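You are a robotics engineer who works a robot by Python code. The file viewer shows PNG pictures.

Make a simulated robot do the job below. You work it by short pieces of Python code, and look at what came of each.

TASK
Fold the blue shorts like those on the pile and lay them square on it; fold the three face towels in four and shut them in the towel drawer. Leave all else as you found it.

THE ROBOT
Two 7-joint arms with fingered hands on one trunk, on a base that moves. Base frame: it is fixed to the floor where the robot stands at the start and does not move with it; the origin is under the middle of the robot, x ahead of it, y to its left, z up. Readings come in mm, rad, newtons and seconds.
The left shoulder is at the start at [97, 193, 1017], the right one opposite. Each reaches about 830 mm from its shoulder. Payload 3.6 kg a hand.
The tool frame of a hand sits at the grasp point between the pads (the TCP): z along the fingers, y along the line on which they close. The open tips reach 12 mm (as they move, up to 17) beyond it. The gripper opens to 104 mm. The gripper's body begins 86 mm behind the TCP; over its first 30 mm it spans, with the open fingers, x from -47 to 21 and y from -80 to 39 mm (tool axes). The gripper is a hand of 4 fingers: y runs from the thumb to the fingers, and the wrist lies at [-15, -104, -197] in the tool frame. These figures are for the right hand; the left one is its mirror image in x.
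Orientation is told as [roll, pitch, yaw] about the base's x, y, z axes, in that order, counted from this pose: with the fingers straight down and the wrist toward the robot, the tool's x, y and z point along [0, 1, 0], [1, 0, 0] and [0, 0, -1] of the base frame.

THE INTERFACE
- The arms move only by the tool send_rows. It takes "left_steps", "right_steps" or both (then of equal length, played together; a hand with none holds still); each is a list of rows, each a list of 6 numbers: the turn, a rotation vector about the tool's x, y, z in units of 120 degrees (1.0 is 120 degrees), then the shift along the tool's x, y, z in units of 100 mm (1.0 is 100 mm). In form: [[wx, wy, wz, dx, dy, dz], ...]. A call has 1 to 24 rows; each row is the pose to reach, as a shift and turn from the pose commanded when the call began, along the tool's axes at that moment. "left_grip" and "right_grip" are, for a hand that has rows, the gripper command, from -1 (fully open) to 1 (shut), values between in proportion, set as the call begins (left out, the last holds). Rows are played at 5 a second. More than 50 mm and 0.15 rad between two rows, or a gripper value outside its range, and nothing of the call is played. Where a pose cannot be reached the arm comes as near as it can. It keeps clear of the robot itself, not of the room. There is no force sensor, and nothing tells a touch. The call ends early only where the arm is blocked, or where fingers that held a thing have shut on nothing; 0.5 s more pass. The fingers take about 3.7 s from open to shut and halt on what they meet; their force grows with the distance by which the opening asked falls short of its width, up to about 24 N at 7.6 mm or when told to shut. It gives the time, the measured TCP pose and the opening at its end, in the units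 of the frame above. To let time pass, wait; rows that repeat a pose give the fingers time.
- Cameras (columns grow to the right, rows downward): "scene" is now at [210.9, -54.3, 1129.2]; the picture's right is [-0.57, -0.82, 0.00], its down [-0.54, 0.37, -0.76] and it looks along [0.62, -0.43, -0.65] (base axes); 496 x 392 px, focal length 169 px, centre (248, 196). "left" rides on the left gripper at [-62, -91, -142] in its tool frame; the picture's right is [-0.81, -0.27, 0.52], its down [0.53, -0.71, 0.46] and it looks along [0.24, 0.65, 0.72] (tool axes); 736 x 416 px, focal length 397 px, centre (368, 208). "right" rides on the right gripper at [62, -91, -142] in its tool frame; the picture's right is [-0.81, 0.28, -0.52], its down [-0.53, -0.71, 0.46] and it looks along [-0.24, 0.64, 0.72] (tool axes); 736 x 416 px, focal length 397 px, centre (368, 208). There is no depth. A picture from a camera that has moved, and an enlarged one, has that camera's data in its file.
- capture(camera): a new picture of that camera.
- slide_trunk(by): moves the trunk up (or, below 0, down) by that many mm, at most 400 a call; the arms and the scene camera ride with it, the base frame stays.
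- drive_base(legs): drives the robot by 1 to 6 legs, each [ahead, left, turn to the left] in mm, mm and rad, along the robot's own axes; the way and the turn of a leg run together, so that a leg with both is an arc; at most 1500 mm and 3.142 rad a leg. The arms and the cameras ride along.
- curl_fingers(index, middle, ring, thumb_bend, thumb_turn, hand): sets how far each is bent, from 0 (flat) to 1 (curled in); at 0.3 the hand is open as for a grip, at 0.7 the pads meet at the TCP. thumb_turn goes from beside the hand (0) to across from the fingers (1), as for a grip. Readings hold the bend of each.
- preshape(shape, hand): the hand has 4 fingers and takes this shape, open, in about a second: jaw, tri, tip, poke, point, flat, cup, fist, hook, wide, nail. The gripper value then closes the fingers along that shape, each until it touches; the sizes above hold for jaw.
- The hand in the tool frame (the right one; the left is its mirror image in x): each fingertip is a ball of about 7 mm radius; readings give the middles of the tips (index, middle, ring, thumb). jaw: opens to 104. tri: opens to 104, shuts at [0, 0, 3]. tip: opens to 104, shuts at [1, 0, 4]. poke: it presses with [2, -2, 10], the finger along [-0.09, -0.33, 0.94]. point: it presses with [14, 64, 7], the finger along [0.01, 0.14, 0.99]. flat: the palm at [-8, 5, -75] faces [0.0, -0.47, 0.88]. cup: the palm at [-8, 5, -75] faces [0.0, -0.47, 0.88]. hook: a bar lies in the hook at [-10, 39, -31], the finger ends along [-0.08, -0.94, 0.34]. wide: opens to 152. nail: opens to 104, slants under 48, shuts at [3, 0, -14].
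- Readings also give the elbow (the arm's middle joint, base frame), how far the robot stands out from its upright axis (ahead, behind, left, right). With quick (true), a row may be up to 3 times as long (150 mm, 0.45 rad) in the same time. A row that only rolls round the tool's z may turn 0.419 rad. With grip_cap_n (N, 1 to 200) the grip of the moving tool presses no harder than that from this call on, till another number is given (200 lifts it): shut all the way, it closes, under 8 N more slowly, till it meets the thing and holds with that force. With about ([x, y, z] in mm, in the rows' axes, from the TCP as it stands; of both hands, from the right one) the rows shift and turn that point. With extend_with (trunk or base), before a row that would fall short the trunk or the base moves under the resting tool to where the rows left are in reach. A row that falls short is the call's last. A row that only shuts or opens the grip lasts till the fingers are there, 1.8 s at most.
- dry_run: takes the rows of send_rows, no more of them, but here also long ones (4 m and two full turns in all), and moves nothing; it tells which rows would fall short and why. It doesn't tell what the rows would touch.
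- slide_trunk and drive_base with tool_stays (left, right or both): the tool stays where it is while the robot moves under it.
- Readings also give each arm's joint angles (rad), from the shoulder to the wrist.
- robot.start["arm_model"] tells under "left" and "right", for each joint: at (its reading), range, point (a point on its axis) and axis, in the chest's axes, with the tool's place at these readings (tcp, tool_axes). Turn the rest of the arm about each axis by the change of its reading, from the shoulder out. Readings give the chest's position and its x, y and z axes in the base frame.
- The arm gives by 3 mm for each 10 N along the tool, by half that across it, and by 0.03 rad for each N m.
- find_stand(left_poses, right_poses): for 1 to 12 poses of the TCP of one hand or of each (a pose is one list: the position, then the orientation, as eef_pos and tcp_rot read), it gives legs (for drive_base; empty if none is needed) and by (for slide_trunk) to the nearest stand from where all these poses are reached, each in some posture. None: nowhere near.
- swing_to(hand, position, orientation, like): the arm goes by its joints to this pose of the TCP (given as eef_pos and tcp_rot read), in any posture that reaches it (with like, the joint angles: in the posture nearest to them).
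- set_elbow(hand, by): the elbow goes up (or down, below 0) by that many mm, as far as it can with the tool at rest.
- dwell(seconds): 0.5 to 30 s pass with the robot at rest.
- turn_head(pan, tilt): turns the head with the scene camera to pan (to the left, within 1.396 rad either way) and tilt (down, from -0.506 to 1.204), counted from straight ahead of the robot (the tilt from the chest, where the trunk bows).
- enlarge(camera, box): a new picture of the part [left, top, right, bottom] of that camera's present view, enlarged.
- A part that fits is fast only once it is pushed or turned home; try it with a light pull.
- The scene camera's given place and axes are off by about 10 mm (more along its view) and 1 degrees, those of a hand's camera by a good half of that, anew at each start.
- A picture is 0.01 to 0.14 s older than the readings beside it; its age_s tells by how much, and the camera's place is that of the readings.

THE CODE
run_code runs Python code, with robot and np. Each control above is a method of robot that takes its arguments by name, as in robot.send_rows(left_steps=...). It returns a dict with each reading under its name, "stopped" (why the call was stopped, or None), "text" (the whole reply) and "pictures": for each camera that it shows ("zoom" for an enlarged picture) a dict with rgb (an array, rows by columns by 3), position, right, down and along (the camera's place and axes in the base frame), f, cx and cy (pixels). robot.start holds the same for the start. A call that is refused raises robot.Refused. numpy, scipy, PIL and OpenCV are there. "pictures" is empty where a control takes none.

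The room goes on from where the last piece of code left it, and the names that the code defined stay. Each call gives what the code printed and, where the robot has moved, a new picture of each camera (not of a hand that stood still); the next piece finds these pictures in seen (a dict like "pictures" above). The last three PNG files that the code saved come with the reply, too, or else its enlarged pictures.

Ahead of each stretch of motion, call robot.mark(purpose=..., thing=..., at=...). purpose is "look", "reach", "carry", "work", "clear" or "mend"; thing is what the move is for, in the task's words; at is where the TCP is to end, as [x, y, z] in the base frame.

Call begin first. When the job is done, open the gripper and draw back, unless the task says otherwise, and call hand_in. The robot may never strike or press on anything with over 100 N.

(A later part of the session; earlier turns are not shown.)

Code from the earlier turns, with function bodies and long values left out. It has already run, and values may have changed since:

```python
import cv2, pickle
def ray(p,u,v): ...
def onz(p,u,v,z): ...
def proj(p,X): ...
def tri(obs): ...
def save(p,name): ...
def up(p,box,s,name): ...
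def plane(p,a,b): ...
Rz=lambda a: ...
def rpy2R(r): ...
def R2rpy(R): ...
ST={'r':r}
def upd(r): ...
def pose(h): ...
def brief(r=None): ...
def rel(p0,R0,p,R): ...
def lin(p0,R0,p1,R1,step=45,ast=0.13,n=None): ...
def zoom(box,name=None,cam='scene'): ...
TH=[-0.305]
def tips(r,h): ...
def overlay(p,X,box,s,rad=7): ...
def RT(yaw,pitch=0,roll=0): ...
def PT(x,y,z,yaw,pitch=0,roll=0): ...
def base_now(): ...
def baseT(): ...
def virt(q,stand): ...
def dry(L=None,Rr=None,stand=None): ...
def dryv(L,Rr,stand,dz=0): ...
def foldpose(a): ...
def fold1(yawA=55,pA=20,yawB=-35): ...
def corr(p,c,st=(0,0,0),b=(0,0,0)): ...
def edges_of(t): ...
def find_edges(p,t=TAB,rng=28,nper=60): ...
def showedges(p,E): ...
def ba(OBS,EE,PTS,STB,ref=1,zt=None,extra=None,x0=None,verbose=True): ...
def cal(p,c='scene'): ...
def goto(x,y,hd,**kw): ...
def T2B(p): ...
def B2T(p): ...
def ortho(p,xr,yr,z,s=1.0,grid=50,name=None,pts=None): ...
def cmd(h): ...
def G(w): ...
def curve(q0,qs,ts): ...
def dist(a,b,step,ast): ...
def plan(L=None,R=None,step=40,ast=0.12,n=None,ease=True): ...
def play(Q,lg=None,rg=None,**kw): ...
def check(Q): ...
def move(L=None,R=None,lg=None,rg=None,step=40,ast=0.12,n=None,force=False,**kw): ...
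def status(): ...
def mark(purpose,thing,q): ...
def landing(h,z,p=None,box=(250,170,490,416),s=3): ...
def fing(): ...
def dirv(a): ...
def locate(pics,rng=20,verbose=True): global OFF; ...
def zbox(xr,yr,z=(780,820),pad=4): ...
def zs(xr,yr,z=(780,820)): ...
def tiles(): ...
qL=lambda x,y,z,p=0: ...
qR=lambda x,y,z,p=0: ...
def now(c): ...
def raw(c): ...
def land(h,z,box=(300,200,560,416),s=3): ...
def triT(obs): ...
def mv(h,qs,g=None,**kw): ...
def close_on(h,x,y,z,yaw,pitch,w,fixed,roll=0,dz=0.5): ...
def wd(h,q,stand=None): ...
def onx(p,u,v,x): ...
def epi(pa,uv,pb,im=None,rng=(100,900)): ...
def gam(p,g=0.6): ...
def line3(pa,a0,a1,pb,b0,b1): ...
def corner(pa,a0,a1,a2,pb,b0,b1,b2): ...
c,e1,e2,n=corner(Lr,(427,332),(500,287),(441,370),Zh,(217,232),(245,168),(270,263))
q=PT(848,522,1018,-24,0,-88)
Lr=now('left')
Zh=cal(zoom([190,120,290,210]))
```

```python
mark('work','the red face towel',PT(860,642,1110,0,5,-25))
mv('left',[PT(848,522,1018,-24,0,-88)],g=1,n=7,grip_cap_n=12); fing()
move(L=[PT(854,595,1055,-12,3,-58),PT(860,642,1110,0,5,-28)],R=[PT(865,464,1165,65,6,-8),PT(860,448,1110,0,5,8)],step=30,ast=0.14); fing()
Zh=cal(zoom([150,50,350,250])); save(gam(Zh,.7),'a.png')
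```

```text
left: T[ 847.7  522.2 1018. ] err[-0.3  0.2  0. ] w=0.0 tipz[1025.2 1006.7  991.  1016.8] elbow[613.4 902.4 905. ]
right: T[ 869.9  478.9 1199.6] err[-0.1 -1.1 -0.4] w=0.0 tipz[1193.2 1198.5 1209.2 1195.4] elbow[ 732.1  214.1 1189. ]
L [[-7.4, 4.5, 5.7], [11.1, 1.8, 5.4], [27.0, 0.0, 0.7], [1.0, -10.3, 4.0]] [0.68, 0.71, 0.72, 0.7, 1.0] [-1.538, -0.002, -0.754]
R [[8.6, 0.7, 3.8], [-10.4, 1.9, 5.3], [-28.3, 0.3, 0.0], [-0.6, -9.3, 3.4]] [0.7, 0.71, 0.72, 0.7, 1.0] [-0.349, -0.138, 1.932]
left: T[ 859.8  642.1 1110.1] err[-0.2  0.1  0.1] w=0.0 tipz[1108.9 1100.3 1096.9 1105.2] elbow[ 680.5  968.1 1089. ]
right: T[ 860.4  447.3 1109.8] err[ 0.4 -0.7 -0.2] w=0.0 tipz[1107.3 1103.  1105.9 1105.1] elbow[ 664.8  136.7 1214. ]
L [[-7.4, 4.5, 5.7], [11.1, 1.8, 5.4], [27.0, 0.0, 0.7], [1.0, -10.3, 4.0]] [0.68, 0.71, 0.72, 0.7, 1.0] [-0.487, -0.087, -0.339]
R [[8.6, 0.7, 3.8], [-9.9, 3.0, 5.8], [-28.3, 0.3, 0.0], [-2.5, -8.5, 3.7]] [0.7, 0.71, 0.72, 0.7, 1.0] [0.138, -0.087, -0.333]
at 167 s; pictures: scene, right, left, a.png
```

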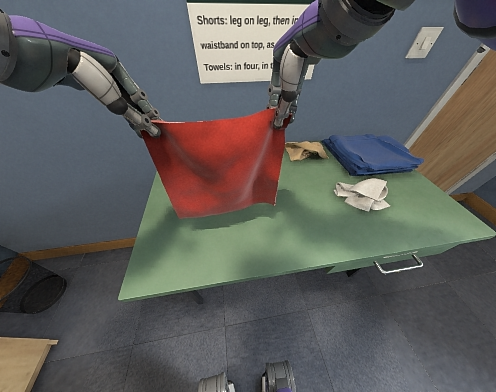

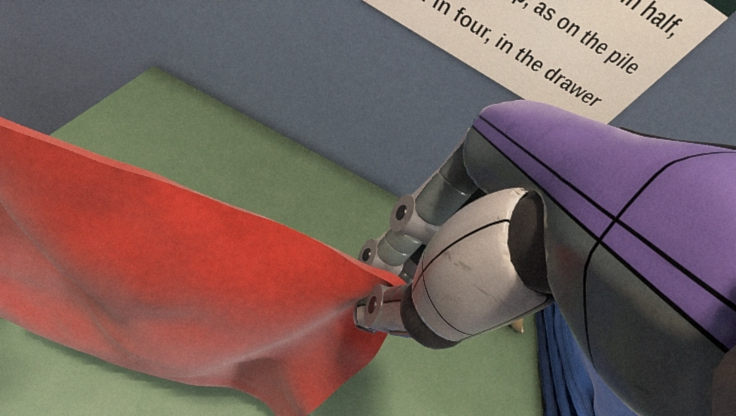

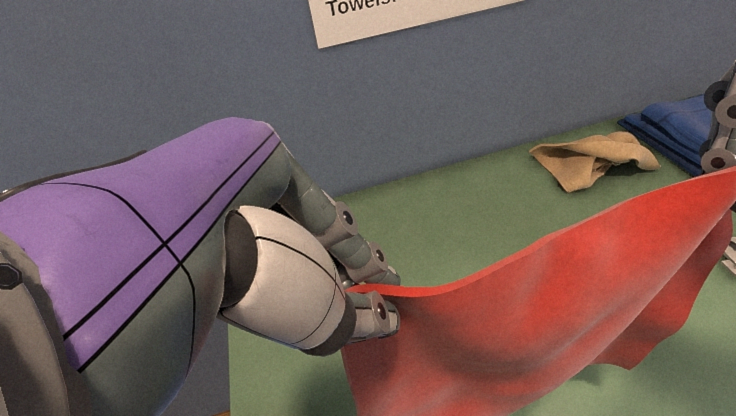

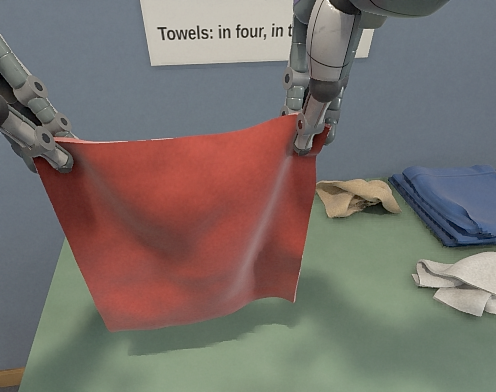

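```python
for n,uv in dict(bl=(108,331),br=(294,302),bm=(200,321),tl=(28,145),tr=(330,118),tm=(180,137),tr2=(290,115),sl=(36,170),sr=(318,158)).items(): print(n,onx(Zh,*uv,860))
Lr,Rr=now('left'),now('right')
print(triT([(Lr,630,370),(Zh,294,302)]),triT([(Rr,312,414),(Zh,294,302)]))
```

```text
bl [860.  678.5 861.2]
br [860.  423.5 873.8]
bm [860.  556.  857.4]
tl [ 860.   665.3 1113. ]
tr [ 860.   422.1 1119.3]
tm [ 860.   548.6 1111.6]
tr2 [ 860.   457.3 1123.6]
sl [ 860.   668.4 1092.4]
sr [ 860.   426.4 1084.3]
(array([855.1, 425.3, 880.6]), [0.5, 0.5]) (array([888.9, 402.3, 836. ]), [8.5, 8.5])
at 169 s; pictures: none, as the robot has not moved
```

```python
mark('work','the red face towel',PT(835,645,910,0,0,-28))
goto(305,555,0); S13=tiles(); locate(S13); status()
def LL(x,z,p=0,y=646,r=-25): return PT(x,y,z,0,p,r)
def RR(x,z,p=0,y=446,r=8): return PT(x,y,z-10,0,p,r)
W=[(735,1045,0),(742,1018,-3),(772,990,-5),(838,915,0)]
move(L=[LL(*w) for w in W],R=[RR(*w) for w in W],step=18)
Zh=cal(zoom([150,130,330,290])); save(gam(Zh,.7),'a.png')
ortho(Zh,(690,950),(380,720),782,2.4,grid=20,name='b.png')
```

```text
drive None (array([307.4, 549.1]), np.float64(-0.12924574347815745))
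locate [-1.3 -0.1  0.1] {'right': 31, 'left': 36, 'front': 82} med 0.77
locate [ 0.  -0.1  0. ] {'right': 30, 'left': 36, 'front': 82} med 0.67
left: T[ 781.1  645.6 1109.6] err[0. 0. 0.] w=0.0 tipz[1108.5 1099.8 1096.4 1104.5] elbow[ 597.3  968.8 1089. ]
right: T[ 783.4  451.1 1109.9] err[0. 0. 0.] w=0.0 tipz[1107.4 1103.1 1106.  1104.5] elbow[ 591.   138.2 1213.9]
left: T[836.9 646.3 915.3] err[-1.1  0.3  0.3] w=0.0 tipz[913.4 905.7 903.3 911.1] elbow[ 566.   964.2 1005. ]
right: T[837.2 446.1 905.2] err[-0.8  0.1  0.2] w=0.0 tipz[902.6 898.1 901.3 900.7] elbow[ 609.6  142.5 1119. ]
at 174 s; pictures: scene, right, left, a.png, b.png
```

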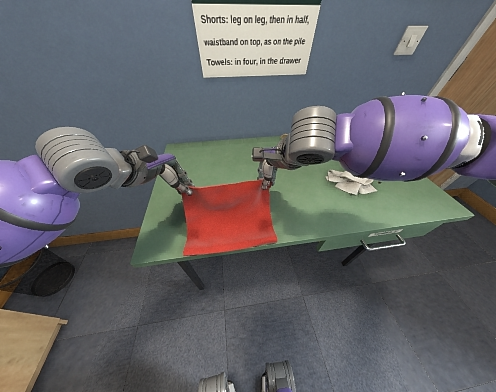

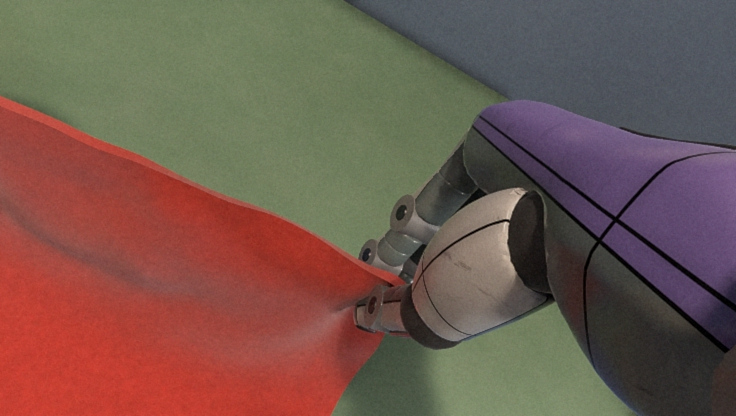

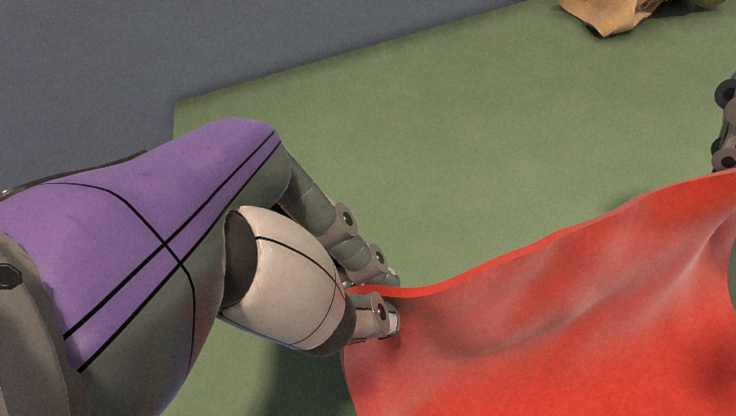

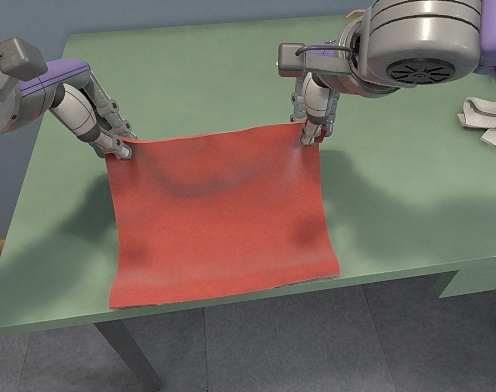

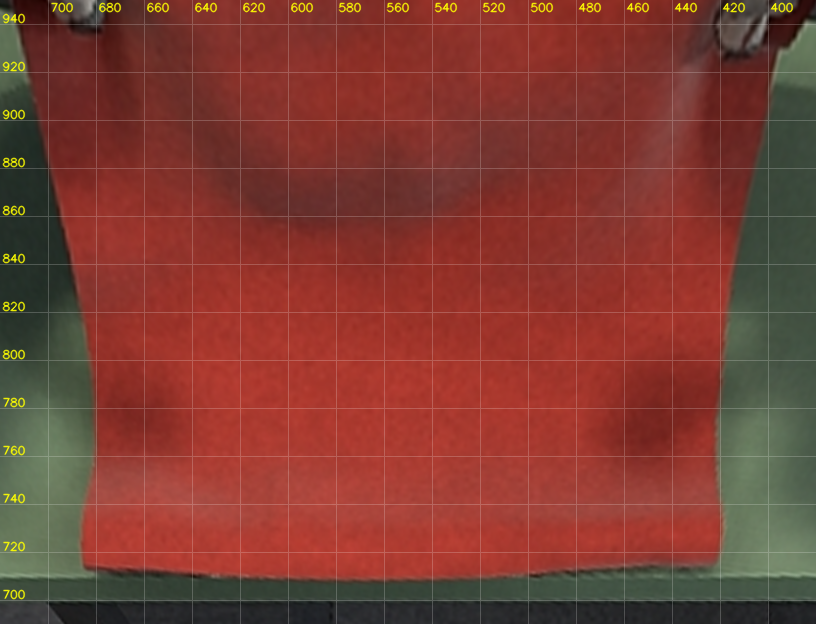

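```python
move(L=[LL(875,912,0,y=659)],R=[RR(875,912,0,y=446)],step=12)
Zh=cal(zoom([150,130,330,290])); save(gam(Zh,.7),'a.png')
ortho(Zh,(690,950),(380,720),782,2.4,grid=20,name='b.png')
```

```text
left: T[874.5 658.5 912. ] err[-0.5 -0.5  0. ] w=0.0 tipz[910.1 902.4 900.  907.8] elbow[ 577.5  955.5 1006. ]
right: T[874.2 446.6 902.5] err[-0.8  0.6  0.5] w=0.0 tipz[899.9 895.4 898.6 898. ] elbow[ 621.7  156.3 1115. ]
at 176 s; pictures: scene, right, left, a.png, b.png
```

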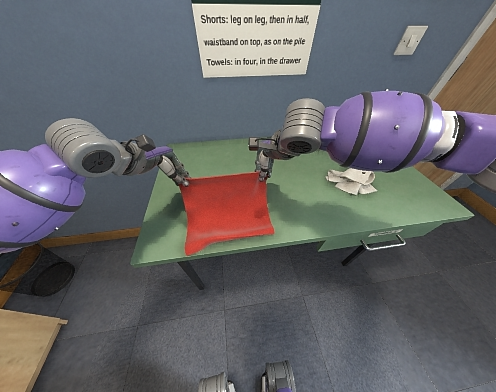

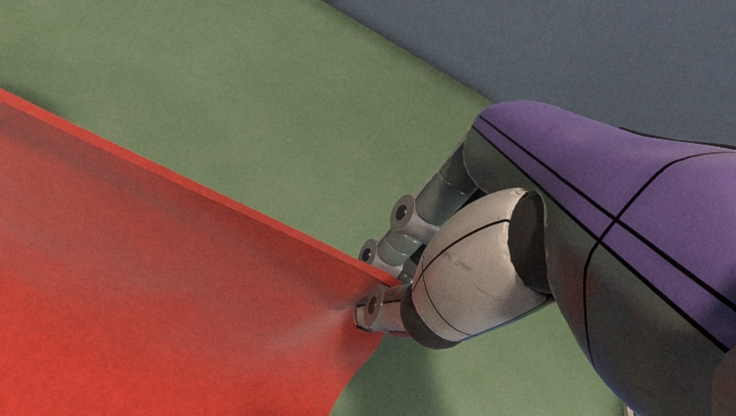

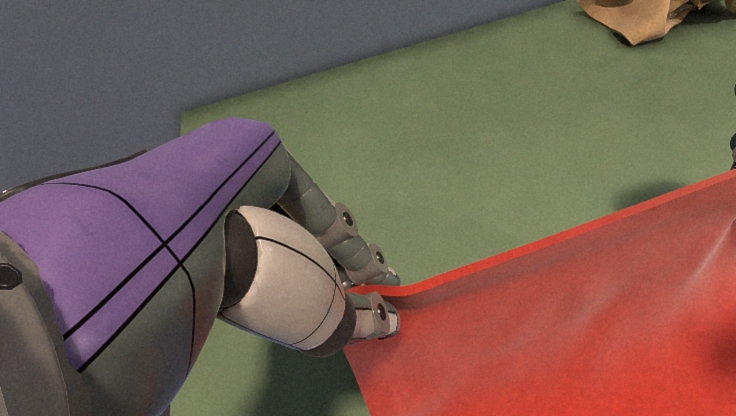

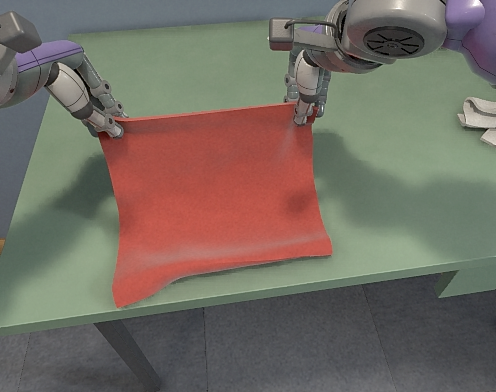

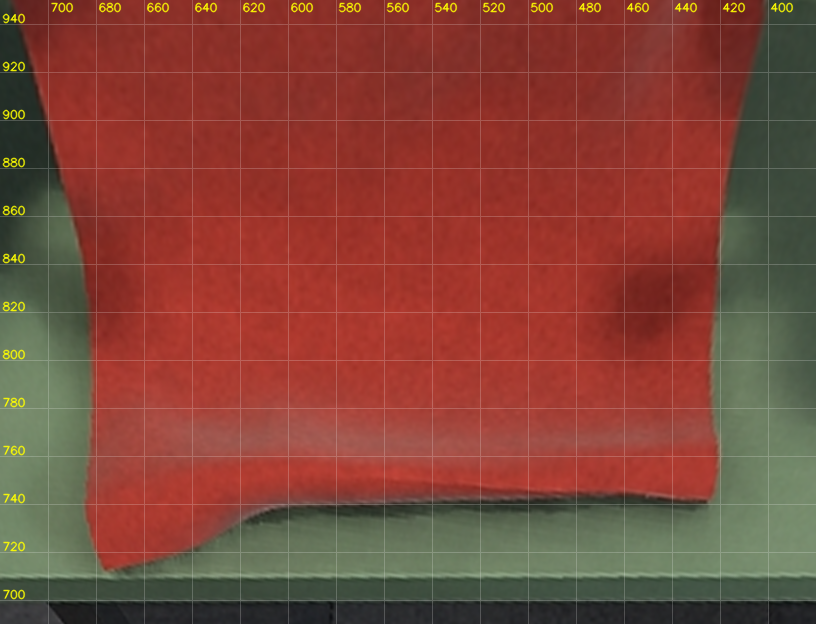

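```python
move(L=[LL(912,908,0,y=659)],R=[RR(915,908,0,y=446)],step=12)
Zh=cal(zoom([150,120,330,280])); save(gam(Zh,.7),'a.png')
ortho(Zh,(690,950),(380,720),782,2.4,grid=20,name='b.png')
```

```text
left: T[911.  658.4 908.2] err[-1.  -0.6  0.2] w=0.0 tipz[906.3 898.6 896.2 904. ] elbow[ 595.5  937.4 1005. ]
right: T[914.3 446.1 898.2] err[-0.7  0.1  0.2] w=0.0 tipz[895.6 891.1 894.3 893.7] elbow[ 635.7  173.9 1116. ]
at 178 s; pictures: scene, right, left, a.png, b.png
```

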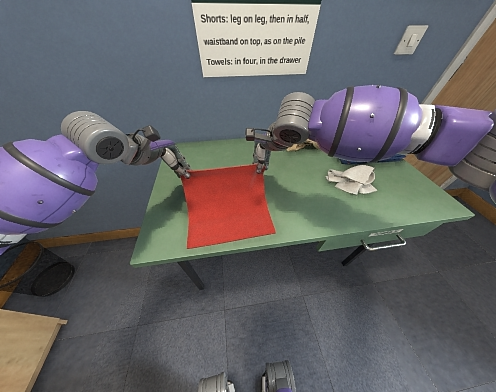

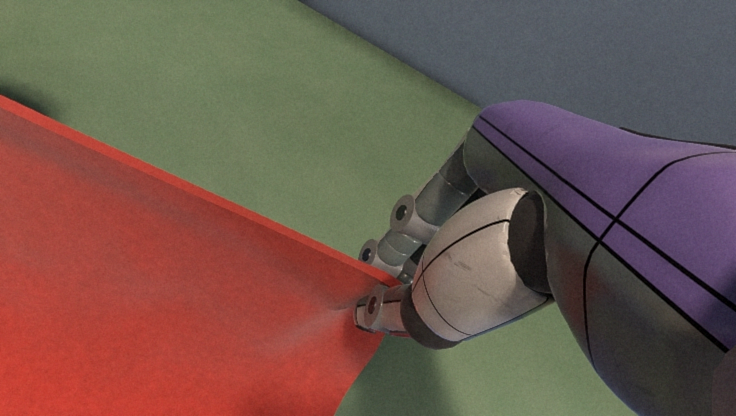

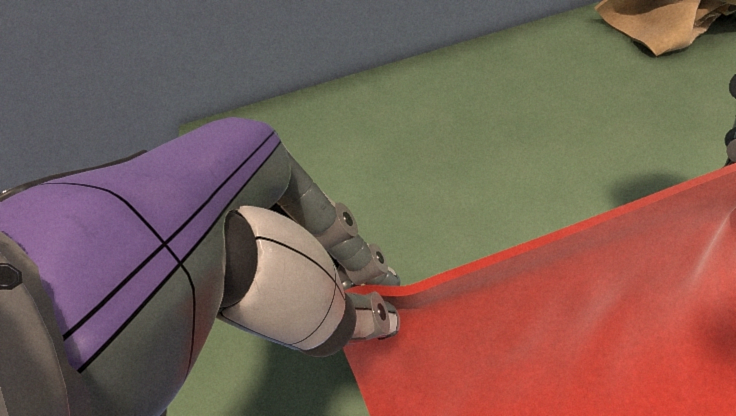

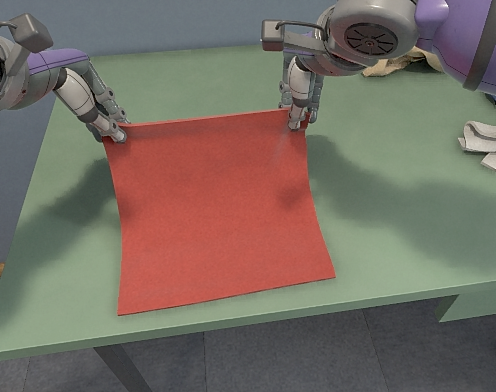

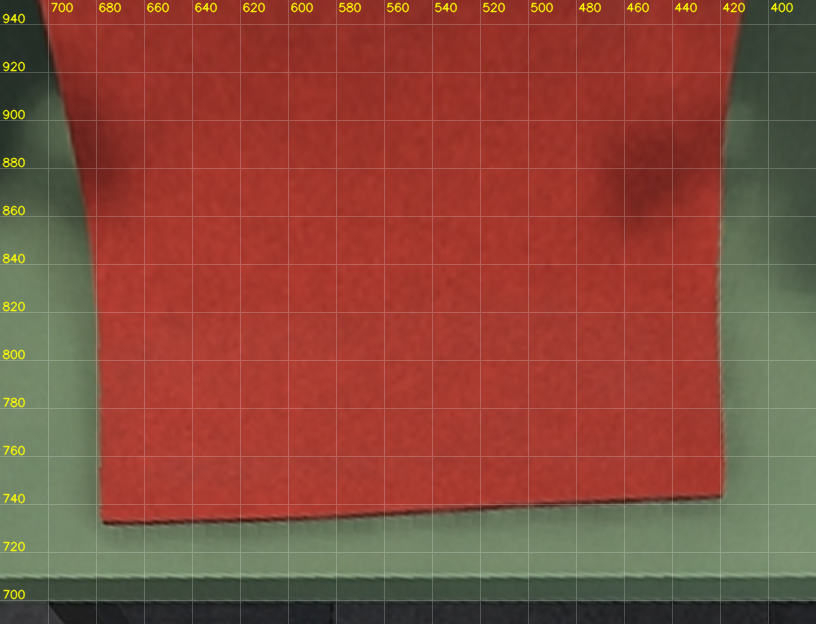

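```python
mark('work','the red face towel',PT(746,657,806,0,35,-18))
move(L=[PT(870,659,892,0,10,-24),PT(800,658,852,0,25,-21),PT(747,657,808,0,35,-18)],R=[PT(876,446,886,0,10,8),PT(810,446,849,0,25,8),PT(760,446,806,0,35,8)],step=18,ast=0.08)
Zh=cal(zoom([150,150,330,290])); save(gam(Zh,.7),'a.png')
```

```text
left: T[745.3 656.7 808.1] err[-1.7 -0.3  0.1] w=0.0 tipz[808.2 802.1 800.8 798.8] elbow[403.6 977.3 922. ]
right: T[758.9 445.9 805.9] err[-1.1 -0.1 -0.1] w=0.0 tipz[804.2 801.8 802.9 796.9] elbow[552.2 131.  998. ]
at 181 s; pictures: scene, right, left, a.png
```

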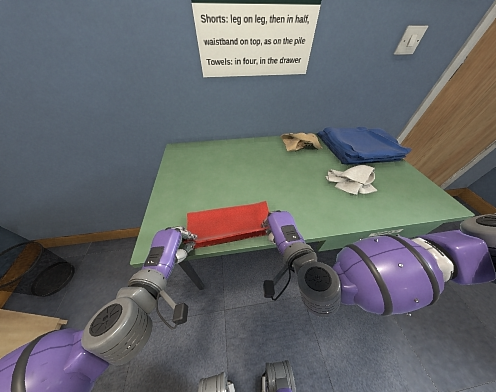

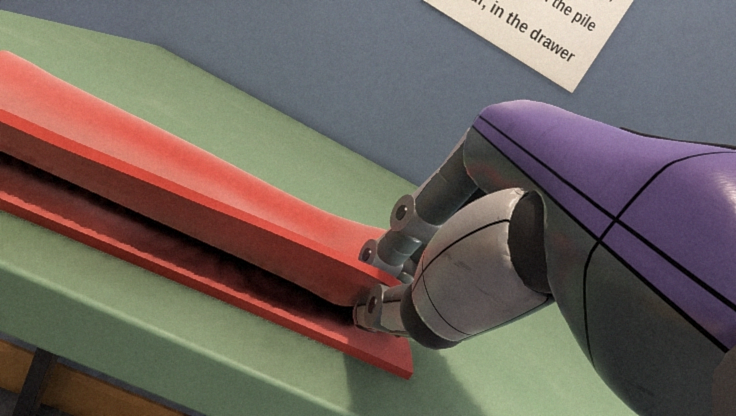

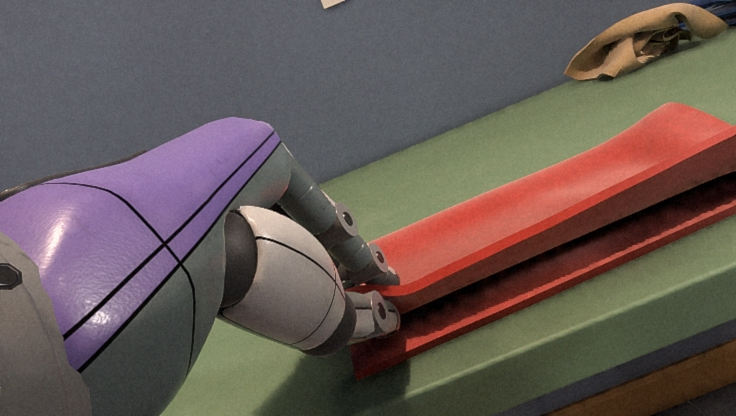

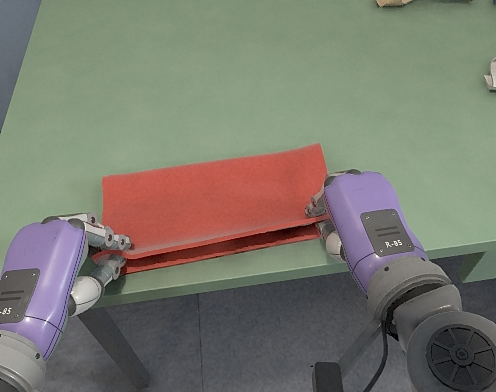

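```python
mark('clear','the red face towel',PT(740,760,900,0,0,0))
move(L=[PT(742,658,815,0,35,-18)],R=[PT(755,445,813,0,35,8)],lg=G(32),rg=G(32),n=6)
move(L=[PT(718,680,828,0,28,-15),PT(740,800,920,0,0,0)],R=[PT(730,430,826,0,28,6),PT(740,280,920,0,0,0)],step=30)
Zh=cal(zoom([165,175,295,275])); save(gam(Zh,.7),'a.png')
ortho(Zh,(690,920),(380,720),786,2.4,grid=20,name='b.png')
```

```text
left: T[741.3 658.2 814.8] err[-0.7  0.2 -0.2] w=32.9 tipz[826.7 822.  821.  798.9] elbow[402.6 980.2 926. ]
right: T[754.9 445.  812.9] err[-0.1  0.  -0.1] w=32.1 tipz[824.2 821.8 823.6 795.7] elbow[ 550.   128.1 1000.1]
NOT MOVED: left hand would fall short: row 3, 4, 5, 6, 7, 8, 9 (row 3: joint 4 at its end (1 is at the shoulder); short by 26.0 mm and 0.105 rad; another posture of the arm reaches the last pose | right hand would fall short: row 3, 4, 5, 6, 7, 8, 9 (row 3: joint 4 at its end (1 is at the shoulder); short by 21.0 mm and 0.087 rad; another posture of the arm reaches the last pose
at 182 s; pictures: scene, right, left, a.png, b.png
```

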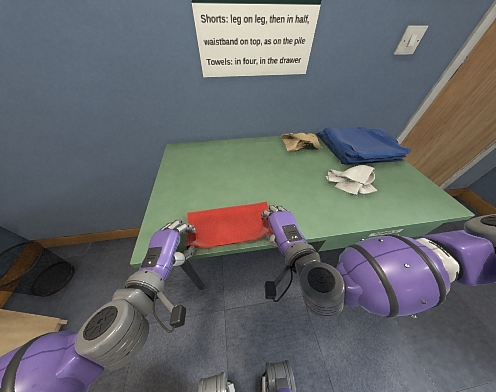

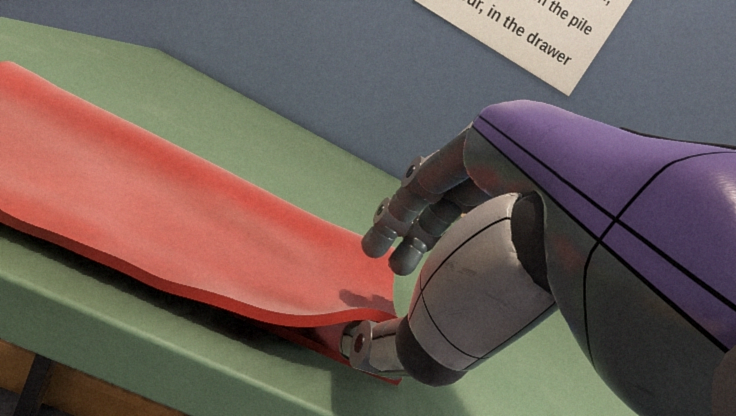

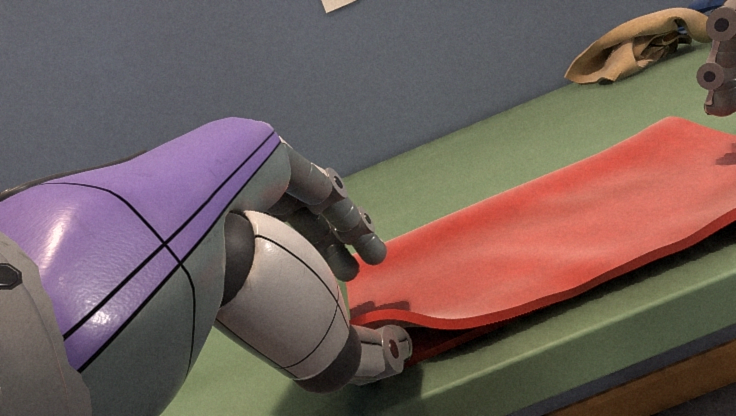

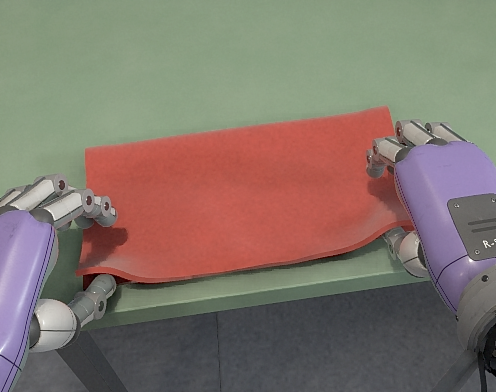

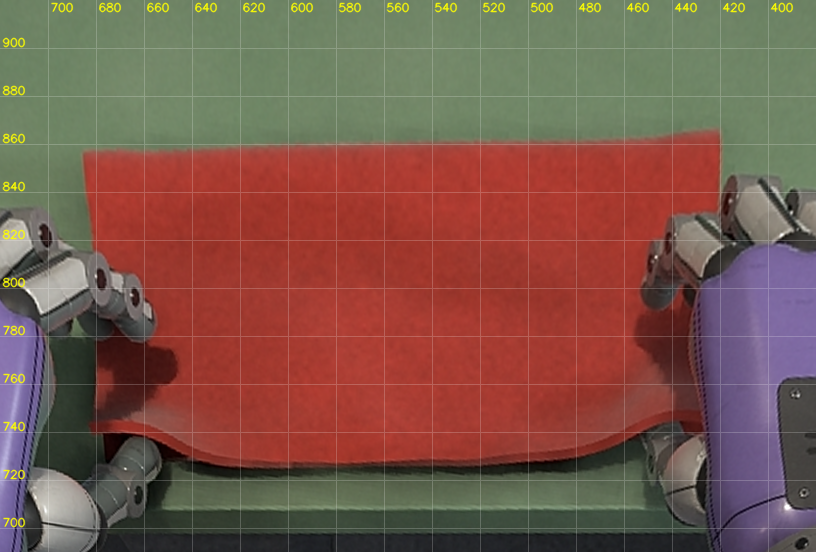

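```python
mark('clear','the red face towel',PT(830,800,930,0,0,0))
move(L=[PT(724,672,816,0,30,-16),PT(745,715,850,0,12,-8),PT(830,800,930,0,0,0)],R=[PT(735,432,814,0,30,7),PT(755,390,850,0,12,4),PT(830,300,930,0,0,0)],step=30)
Zh=cal(zoom([165,175,295,275])); save(gam(Zh,.7),'a.png')
ortho(Zh,(690,920),(380,720),786,2.4,grid=20,name='b.png')
```

```text
left: T[829.  800.1 930.9] err[-1.   0.1  0.9] w=32.7 tipz[927.3 927.1 930.5 927.6] elbow[ 526.9 1003.5 1030. ]
right: T[829.2 299.7 930.7] err[-0.8 -0.3  0.7] w=31.9 tipz[927.2 927.  931.  927.1] elbow[ 522.   78. 1133.]
at 185 s; pictures: scene, right, left, a.png, b.png
```

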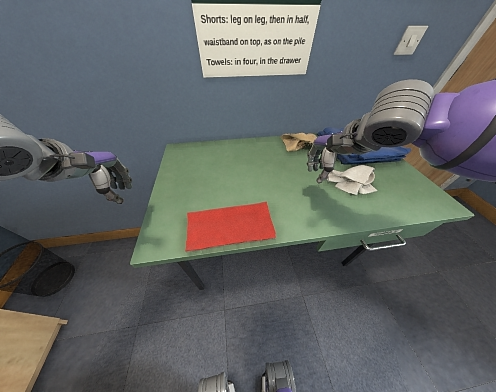

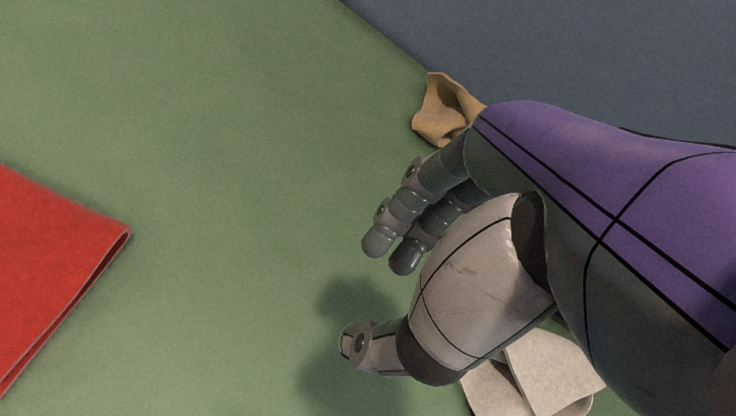

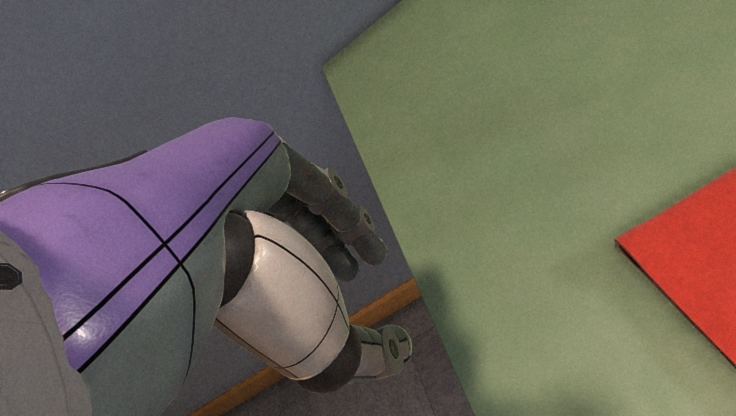

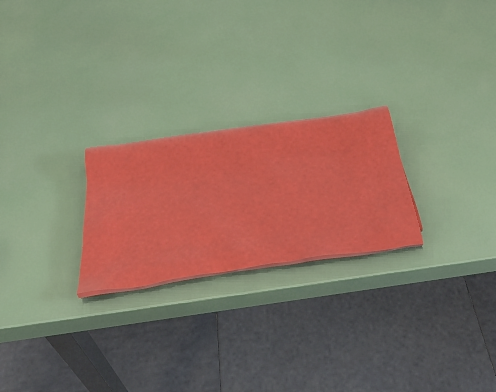

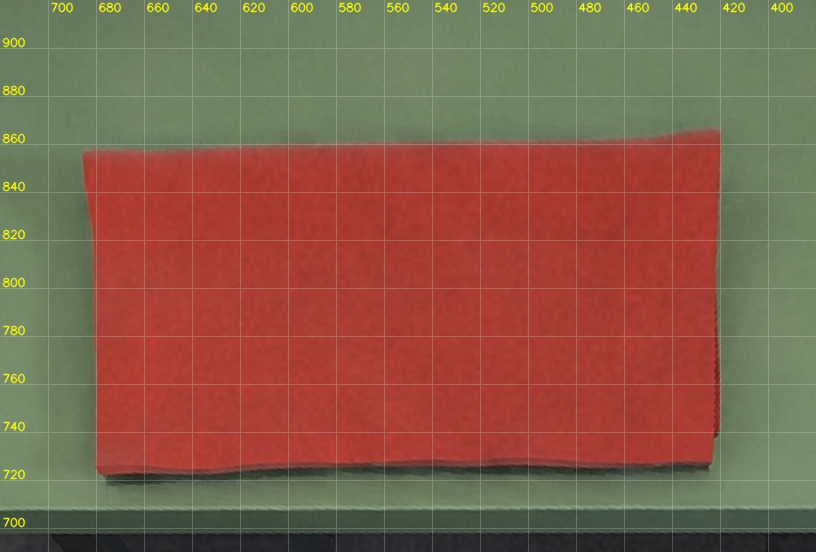

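```python
mark('reach','the white face towel',PT(890,110,880,0))
goto(345,215,0); S14=tiles(); locate(S14); status()
Zw=cal(zoom(zbox((835,995),(-25,175),(780,835)))); save(gam(Zw,.9),'a.png')
```

```text
drive None (array([344.1, 233.4]), np.float64(-0.04032187834534993))
locate [-1.3 -5.3  0.1] {'back': 36, 'right': 28, 'left': 33, 'front': 73} med 0.87
locate [ 0.  -0.1 -0. ] {'right': 28, 'left': 33, 'front': 70} med 0.68
left: T[867.3 471.1 930.4] err[0. 0. 0.] w=32.7 tipz[926.8 926.7 930.4 927.1] elbow[ 565.7  674.8 1030. ]
right: T[867.8 -29.  930.4] err[0. 0. 0.] w=31.9 tipz[927.  926.8 930.8 926.8] elbow[ 560.2 -250.4 1133. ]
at 188 s; pictures: scene, right, left, a.png
```

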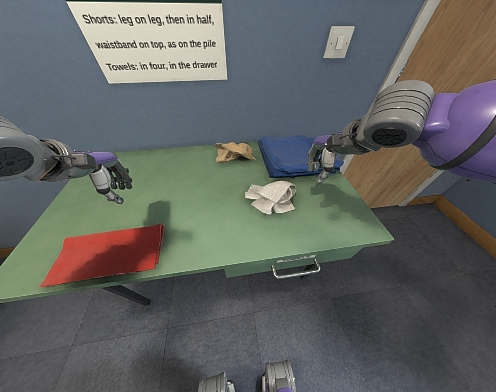

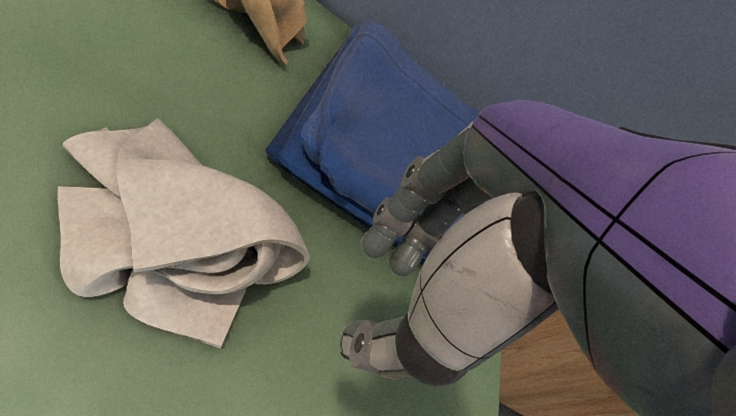

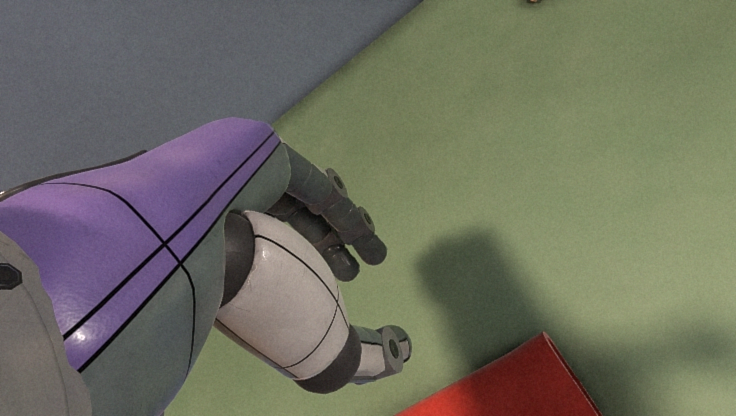

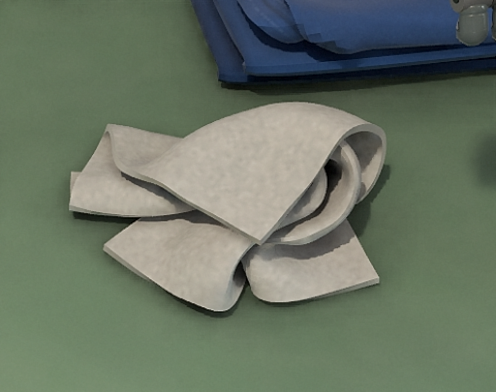

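```python
Rw=cal(zoom([40,105,330,360],cam='right'),'right'); save(Rw,'a.png'); Rr=now('right')
for n,(a,b) in dict(c1=((221,347),(379,278)),c2=((57,186),(104,246)),c3=((132,270),(260,241)),f=((158,119),(108,125)),g=((63,144),(70,206)),h=((117,151),(122,169))).items(): print(n,triT([(Rr,*a),(Zw,*b)]))
im=None
for uv in ((222,222),(185,203),(160,183),(290,208),(325,158),(235,265),(225,308)): im=epi(Zw,uv,Rw,im)
save(im,'b.png')
```

```text
c1 (array([856.6,   5.5, 787.2]), [0.5, 0.5])
c2 (array([900. , 147.7, 788.2]), [1.2, 1.2])
c3 (array([861.8,  74.8, 824.8]), [0.8, 0.8])
f (array([980.5, 132. , 799.9]), [0.7, 0.7])
g (array([924.9, 162.6, 795.1]), [0.8, 0.8])
h (array([932.7, 131.8, 811. ]), [0.3, 0.3])
at 188 s; pictures: a.png, b.png
```

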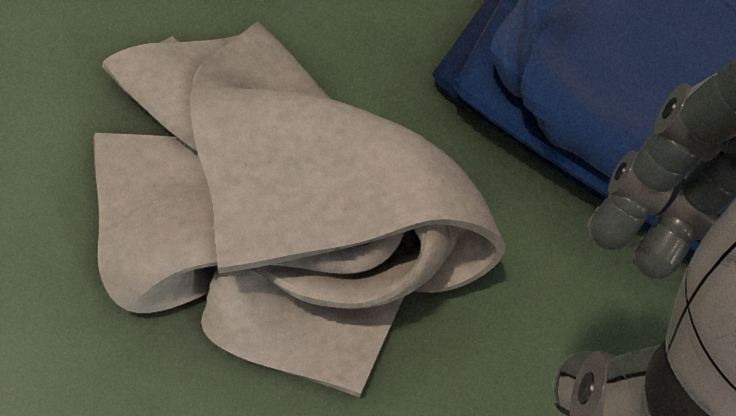

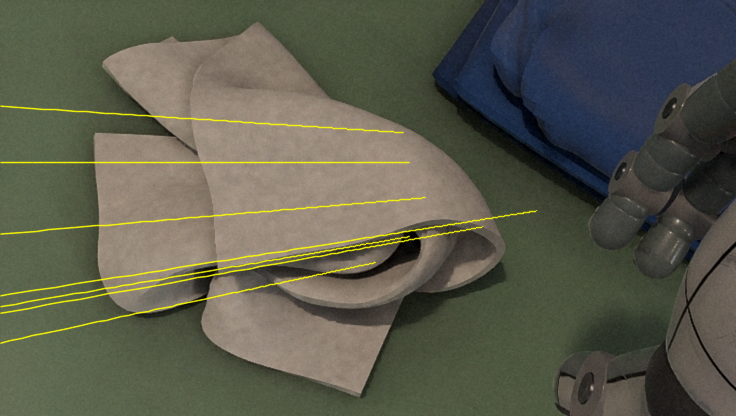

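```python
for a,b in (((216,218),(222,222)),((200,162),(185,203)),((300,259),(290,208)),((400,230),(325,160)),((175,272),(238,262))): print(triT([(Rw,*a),(Zw,*b)]))
def by_thumb(x,y,z,yaw,pitch,roll,w):
    R=RT(yaw,pitch,roll); return (T2B([x,y,z])-R@np.array([0,-(w/2+7.5),2.5]),R)
q=by_thumb(846,54,816,18,52,0,34)
mark('reach','the white face towel',q)
mv('right',[by_thumb(835,30,860,12,35,0,34),q],g=G(34),step=30,ast=0.12)
Rr=now('right'); Zw2=cal(zoom(zbox((815,995),(-25,175),(780,835)))); save(Zw2,'a.png')
```

```text
(array([882.3,  87.7, 816.7]), [0.4, 0.4])
(array([897.8, 104.5, 817.7]), [0.1, 0.1])
(array([878.9,  54. , 826.6]), [0.1, 0.1])
(array([906.5,  28. , 830.7]), [0.9, 0.9])
(array([858.1,  86. , 814.6]), [0.9, 0.9])
left: T[867.3 471.3 930.3] err[0. 0. 0.] w=32.7 tipz[926.7 926.6 930.3 927. ] elbow[ 565.7  674.8 1030. ]
right: T[858.7  58.6 836.7] err[ 0.2  0.5 -0.1] w=34.0 tipz[853.9 853.2 856.6 815.2] elbow[ 537.  -241.6 1026. ]
at 190 s; pictures: scene, right, a.png
```

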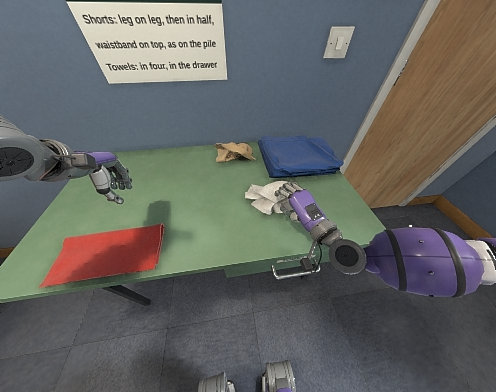

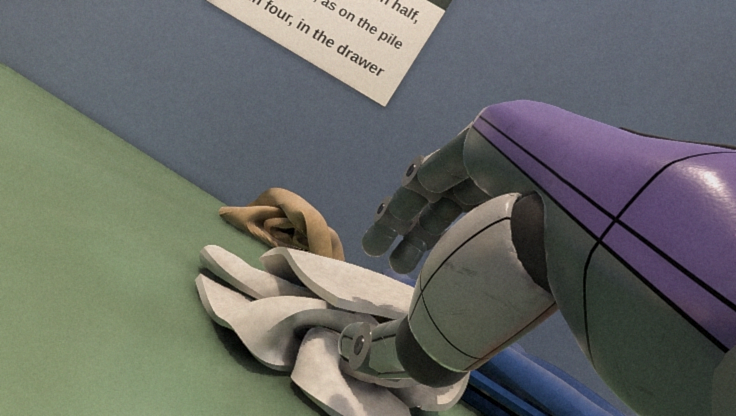

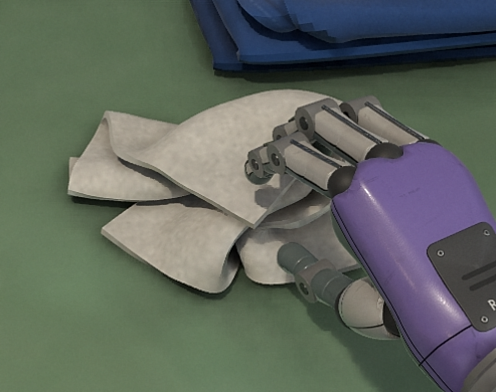

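```python
Rw2=cal(zoom([250,235,450,375],cam='right'),'right')
P_=[T2B(p) for p in ([878,63,814],[892,66,816],[862,75,825],[879,54,826.6])]
im=overlay(Rw2,P_[:2],(0,0,736,416),1,rad=9); save(im,'a.png'); print(proj(Rw2,P_[2]),proj(Rw2,P_[3]))
```

```text
[339.  177.4] [458.6 223.4]
at 190 s; pictures: a.png
```

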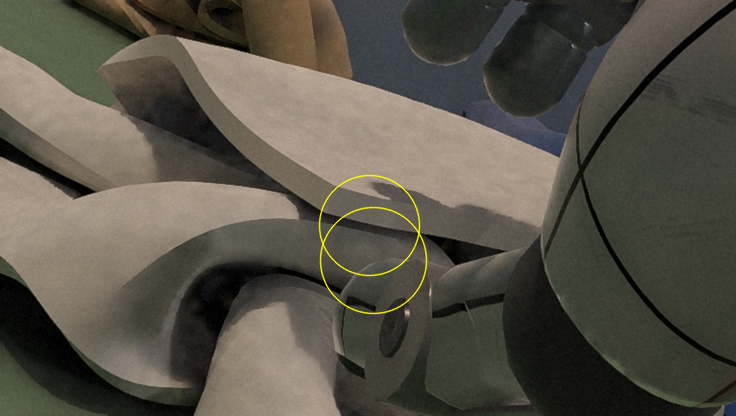

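```python
mark('reach','the white face towel',by_thumb(892,70,833,0,50,0,34))
mv('right',[by_thumb(868,59,812,18,52,0,34),by_thumb(877,62,816,16,52,0,34),by_thumb(885,66,826,8,51,0,34),by_thumb(892,70,834,-4,50,0,34)],step=6,ast=0.06)
Rw2=cal(zoom([250,205,470,385],cam='right'),'right'); Zw2=cal(zoom(zbox((815,995),(-25,175),(780,835)))); save(Zw2,'a.png'); save(Rw2,'b.png')
```

```text
left: T[867.2 471.2 930.3] err[0. 0. 0.] w=32.7 tipz[926.7 926.6 930.3 927. ] elbow[ 565.7  674.8 1030. ]
right: T[905.9  68.8 854.4] err[ 0.1 -0.3  0. ] w=34.0 tipz[871.  870.3 873.8 833.4] elbow[ 593.  -190.1  989. ]
at 193 s; pictures: scene, right, a.png, b.png
```

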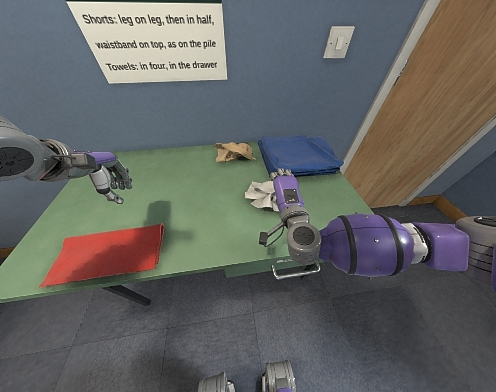

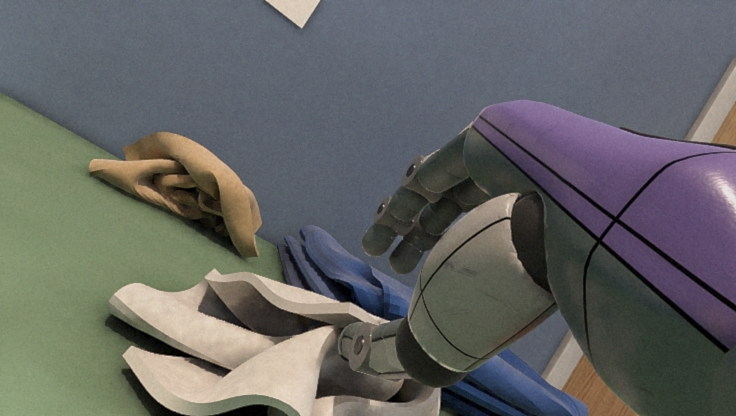

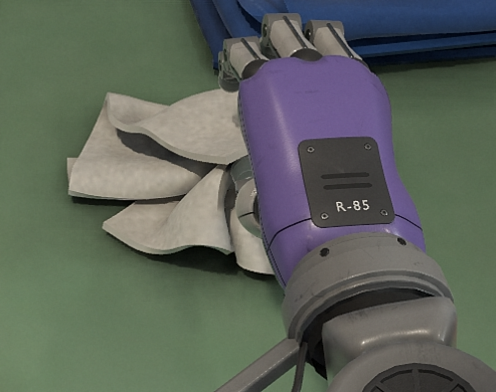

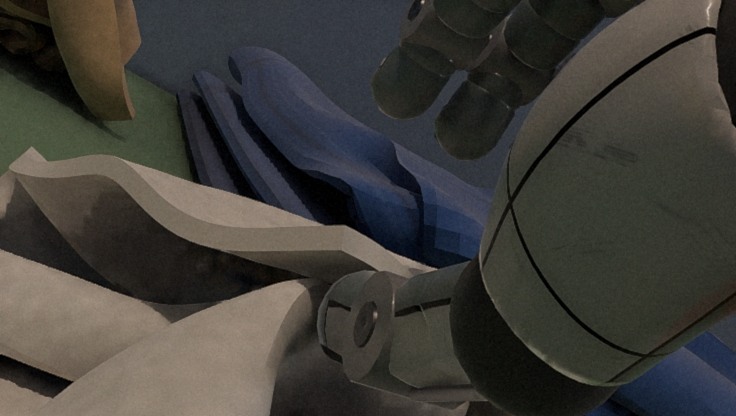

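```python
def ony(p,u,v,y):
    o,d=ray(p,u,v); o=B2T(o); d=d@Rz(TH[0]); return o+d*(y-o[1])/d[1]
for y in (55,62,69,76): print(ony(Rw2,342,228,y))
print(B2T(tips(ST['r'],'right')))
im=None
for uv in ((342,228),(290,227),(215,225),(300,282)): im=epi(Rw2,uv,Zw2,im,rng=(120,260))
for p_,c_ in ((ony(Rw2,342,228,62),(255,0,0)),(ony(Rw2,342,228,69),(0,255,0))): cv2.circle(im,tuple(proj(Zw2,T2B(p_)).astype(int)),3,c_,-1)
save(im,'a.png')
```

```text
[964.1  55.  830.2]
[947.9  62.  833.6]
[931.8  69.  837.1]
[915.6  76.  840.5]
[[924.7  73.3 871. ]
 [923.3  56.1 870.3]
 [920.5  39.9 873.8]
 [892.3  70.4 833.4]]
at 193 s; pictures: a.png
```

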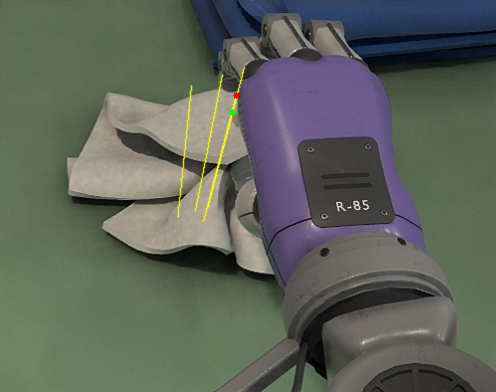

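```python
print(triT([(Rw2,342,228),(Zw2,221,164)]))
mark('work','the white face towel',by_thumb(896,74,838,0,24,0,0))
mv('right',[by_thumb(896,74,838,0,24,0,40)],g=G(40),ast=0.08)
a=zoom([250,205,470,385],cam='right')
Q=plan(R=[by_thumb(896,74,838,0,24,0,2)],n=7); Q['right']+=[Q['right'][-1]]*2; play(Q,rg=1,grip_cap_n=12); fing()
b=zoom([250,205,470,385],cam='right'); save(np.hstack([gam(a,.7),gam(b,.7)]),'a.png')
```

```text
(array([886.1,  88.3, 846.8]), [0.5, 0.5])
left: T[867.2 471.2 930.3] err[0. 0. 0.] w=32.7 tipz[926.7 926.6 930.3 927. ] elbow[ 565.7  674.8 1030. ]
right: T[920.2  73.9 851.7] err[ 0.1 -0.1  0.2] w=39.3 tipz[859.1 858.4 863.7 838.3] elbow[ 615.6 -197.  1037. ]
left: T[867.2 471.3 930.3] err[0. 0. 0.] w=32.7 tipz[926.7 926.6 930.3 927. ] elbow[ 565.7  674.8 1030. ]
right: T[902.9  74.2 843.6] err[ 0.2  0.2 -0.1] w=0.0 tipz[841.2 840.  843.9 836.6] elbow[ 610.6 -200.9 1035. ]
L [[-5.4, 23.3, 3.6], [11.8, 22.9, 3.8], [27.3, 24.3, 0.1], [0.1, -23.2, 3.3]] [0.58, 0.58, 0.58, 0.57, 1.0] [0.002, -0.002, -0.339]
R [[7.3, 5.4, 5.1], [-10.4, 1.7, 4.7], [-27.3, 0.8, 0.0], [0.8, -9.2, 3.6]] [0.68, 0.71, 0.71, 0.7, 1.0] [0.003, -0.421, -0.337]
at 198 s; pictures: scene, right, a.png
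```

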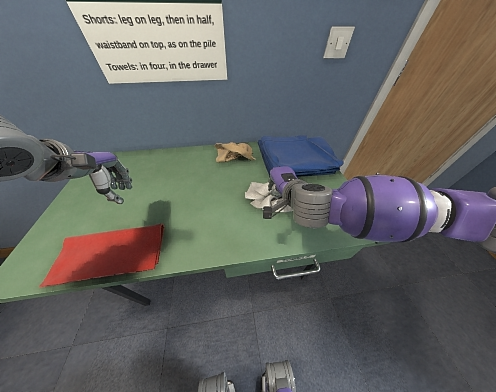

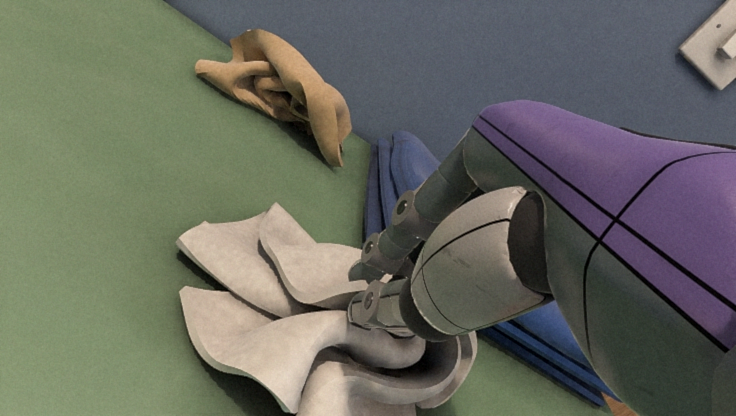

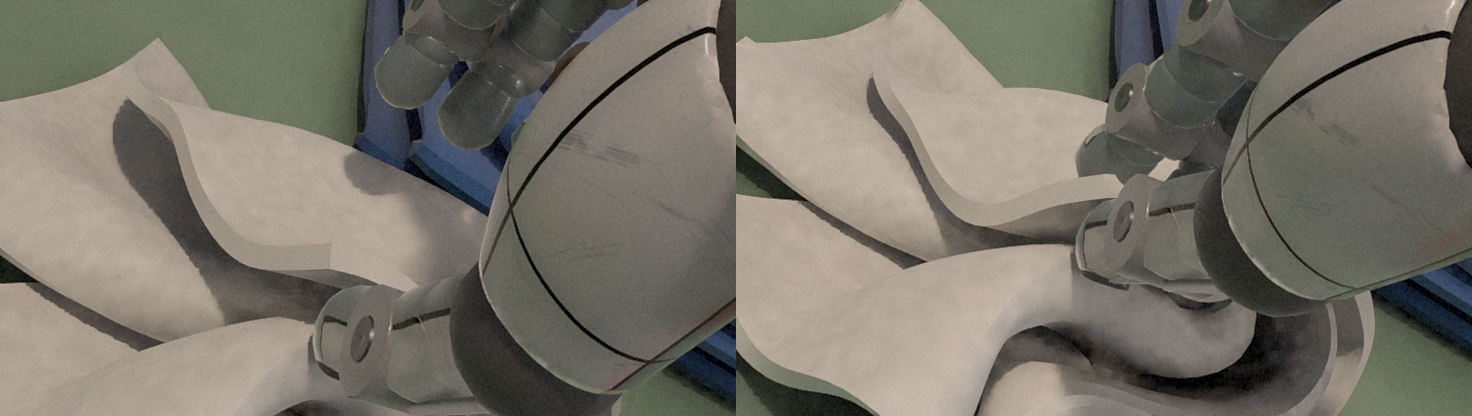

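```python
mark('work','the white face towel',PT(890,110,1000,0,12,0))
mv('right',[PT(905,76,900,0,18,0),PT(895,100,1000,0,12,0)],step=18); fing()
b=zoom([250,205,470,385],cam='right'); save(gam(b,.7),'a.png')
```

```text
left: T[867.3 471.3 930.4] err[0. 0. 0.] w=32.7 tipz[926.8 926.7 930.4 927.1] elbow[ 565.7  674.8 1029. ]
right: T[894.6 100.6 999.8] err[-0.4  0.6 -0.2] w=0.0 tipz[995.8 995.3 999.8 994.1] elbow[ 652.7 -181.9 1121. ]
L [[-5.4, 23.3, 3.6], [11.8, 22.9, 3.8], [27.3, 24.3, 0.1], [0.1, -23.2, 3.3]] [0.58, 0.58, 0.58, 0.57, 1.0] [0.002, -0.002, -0.339]
R [[7.2, 5.1, 5.1], [-10.2, 1.4, 4.9], [-27.8, -0.9, -0.1], [-0.1, -7.7, 4.2]] [0.69, 0.71, 0.72, 0.7, 1.0] [-0.005, -0.209, -0.333]
at 200 s; pictures: scene, right, a.png
```

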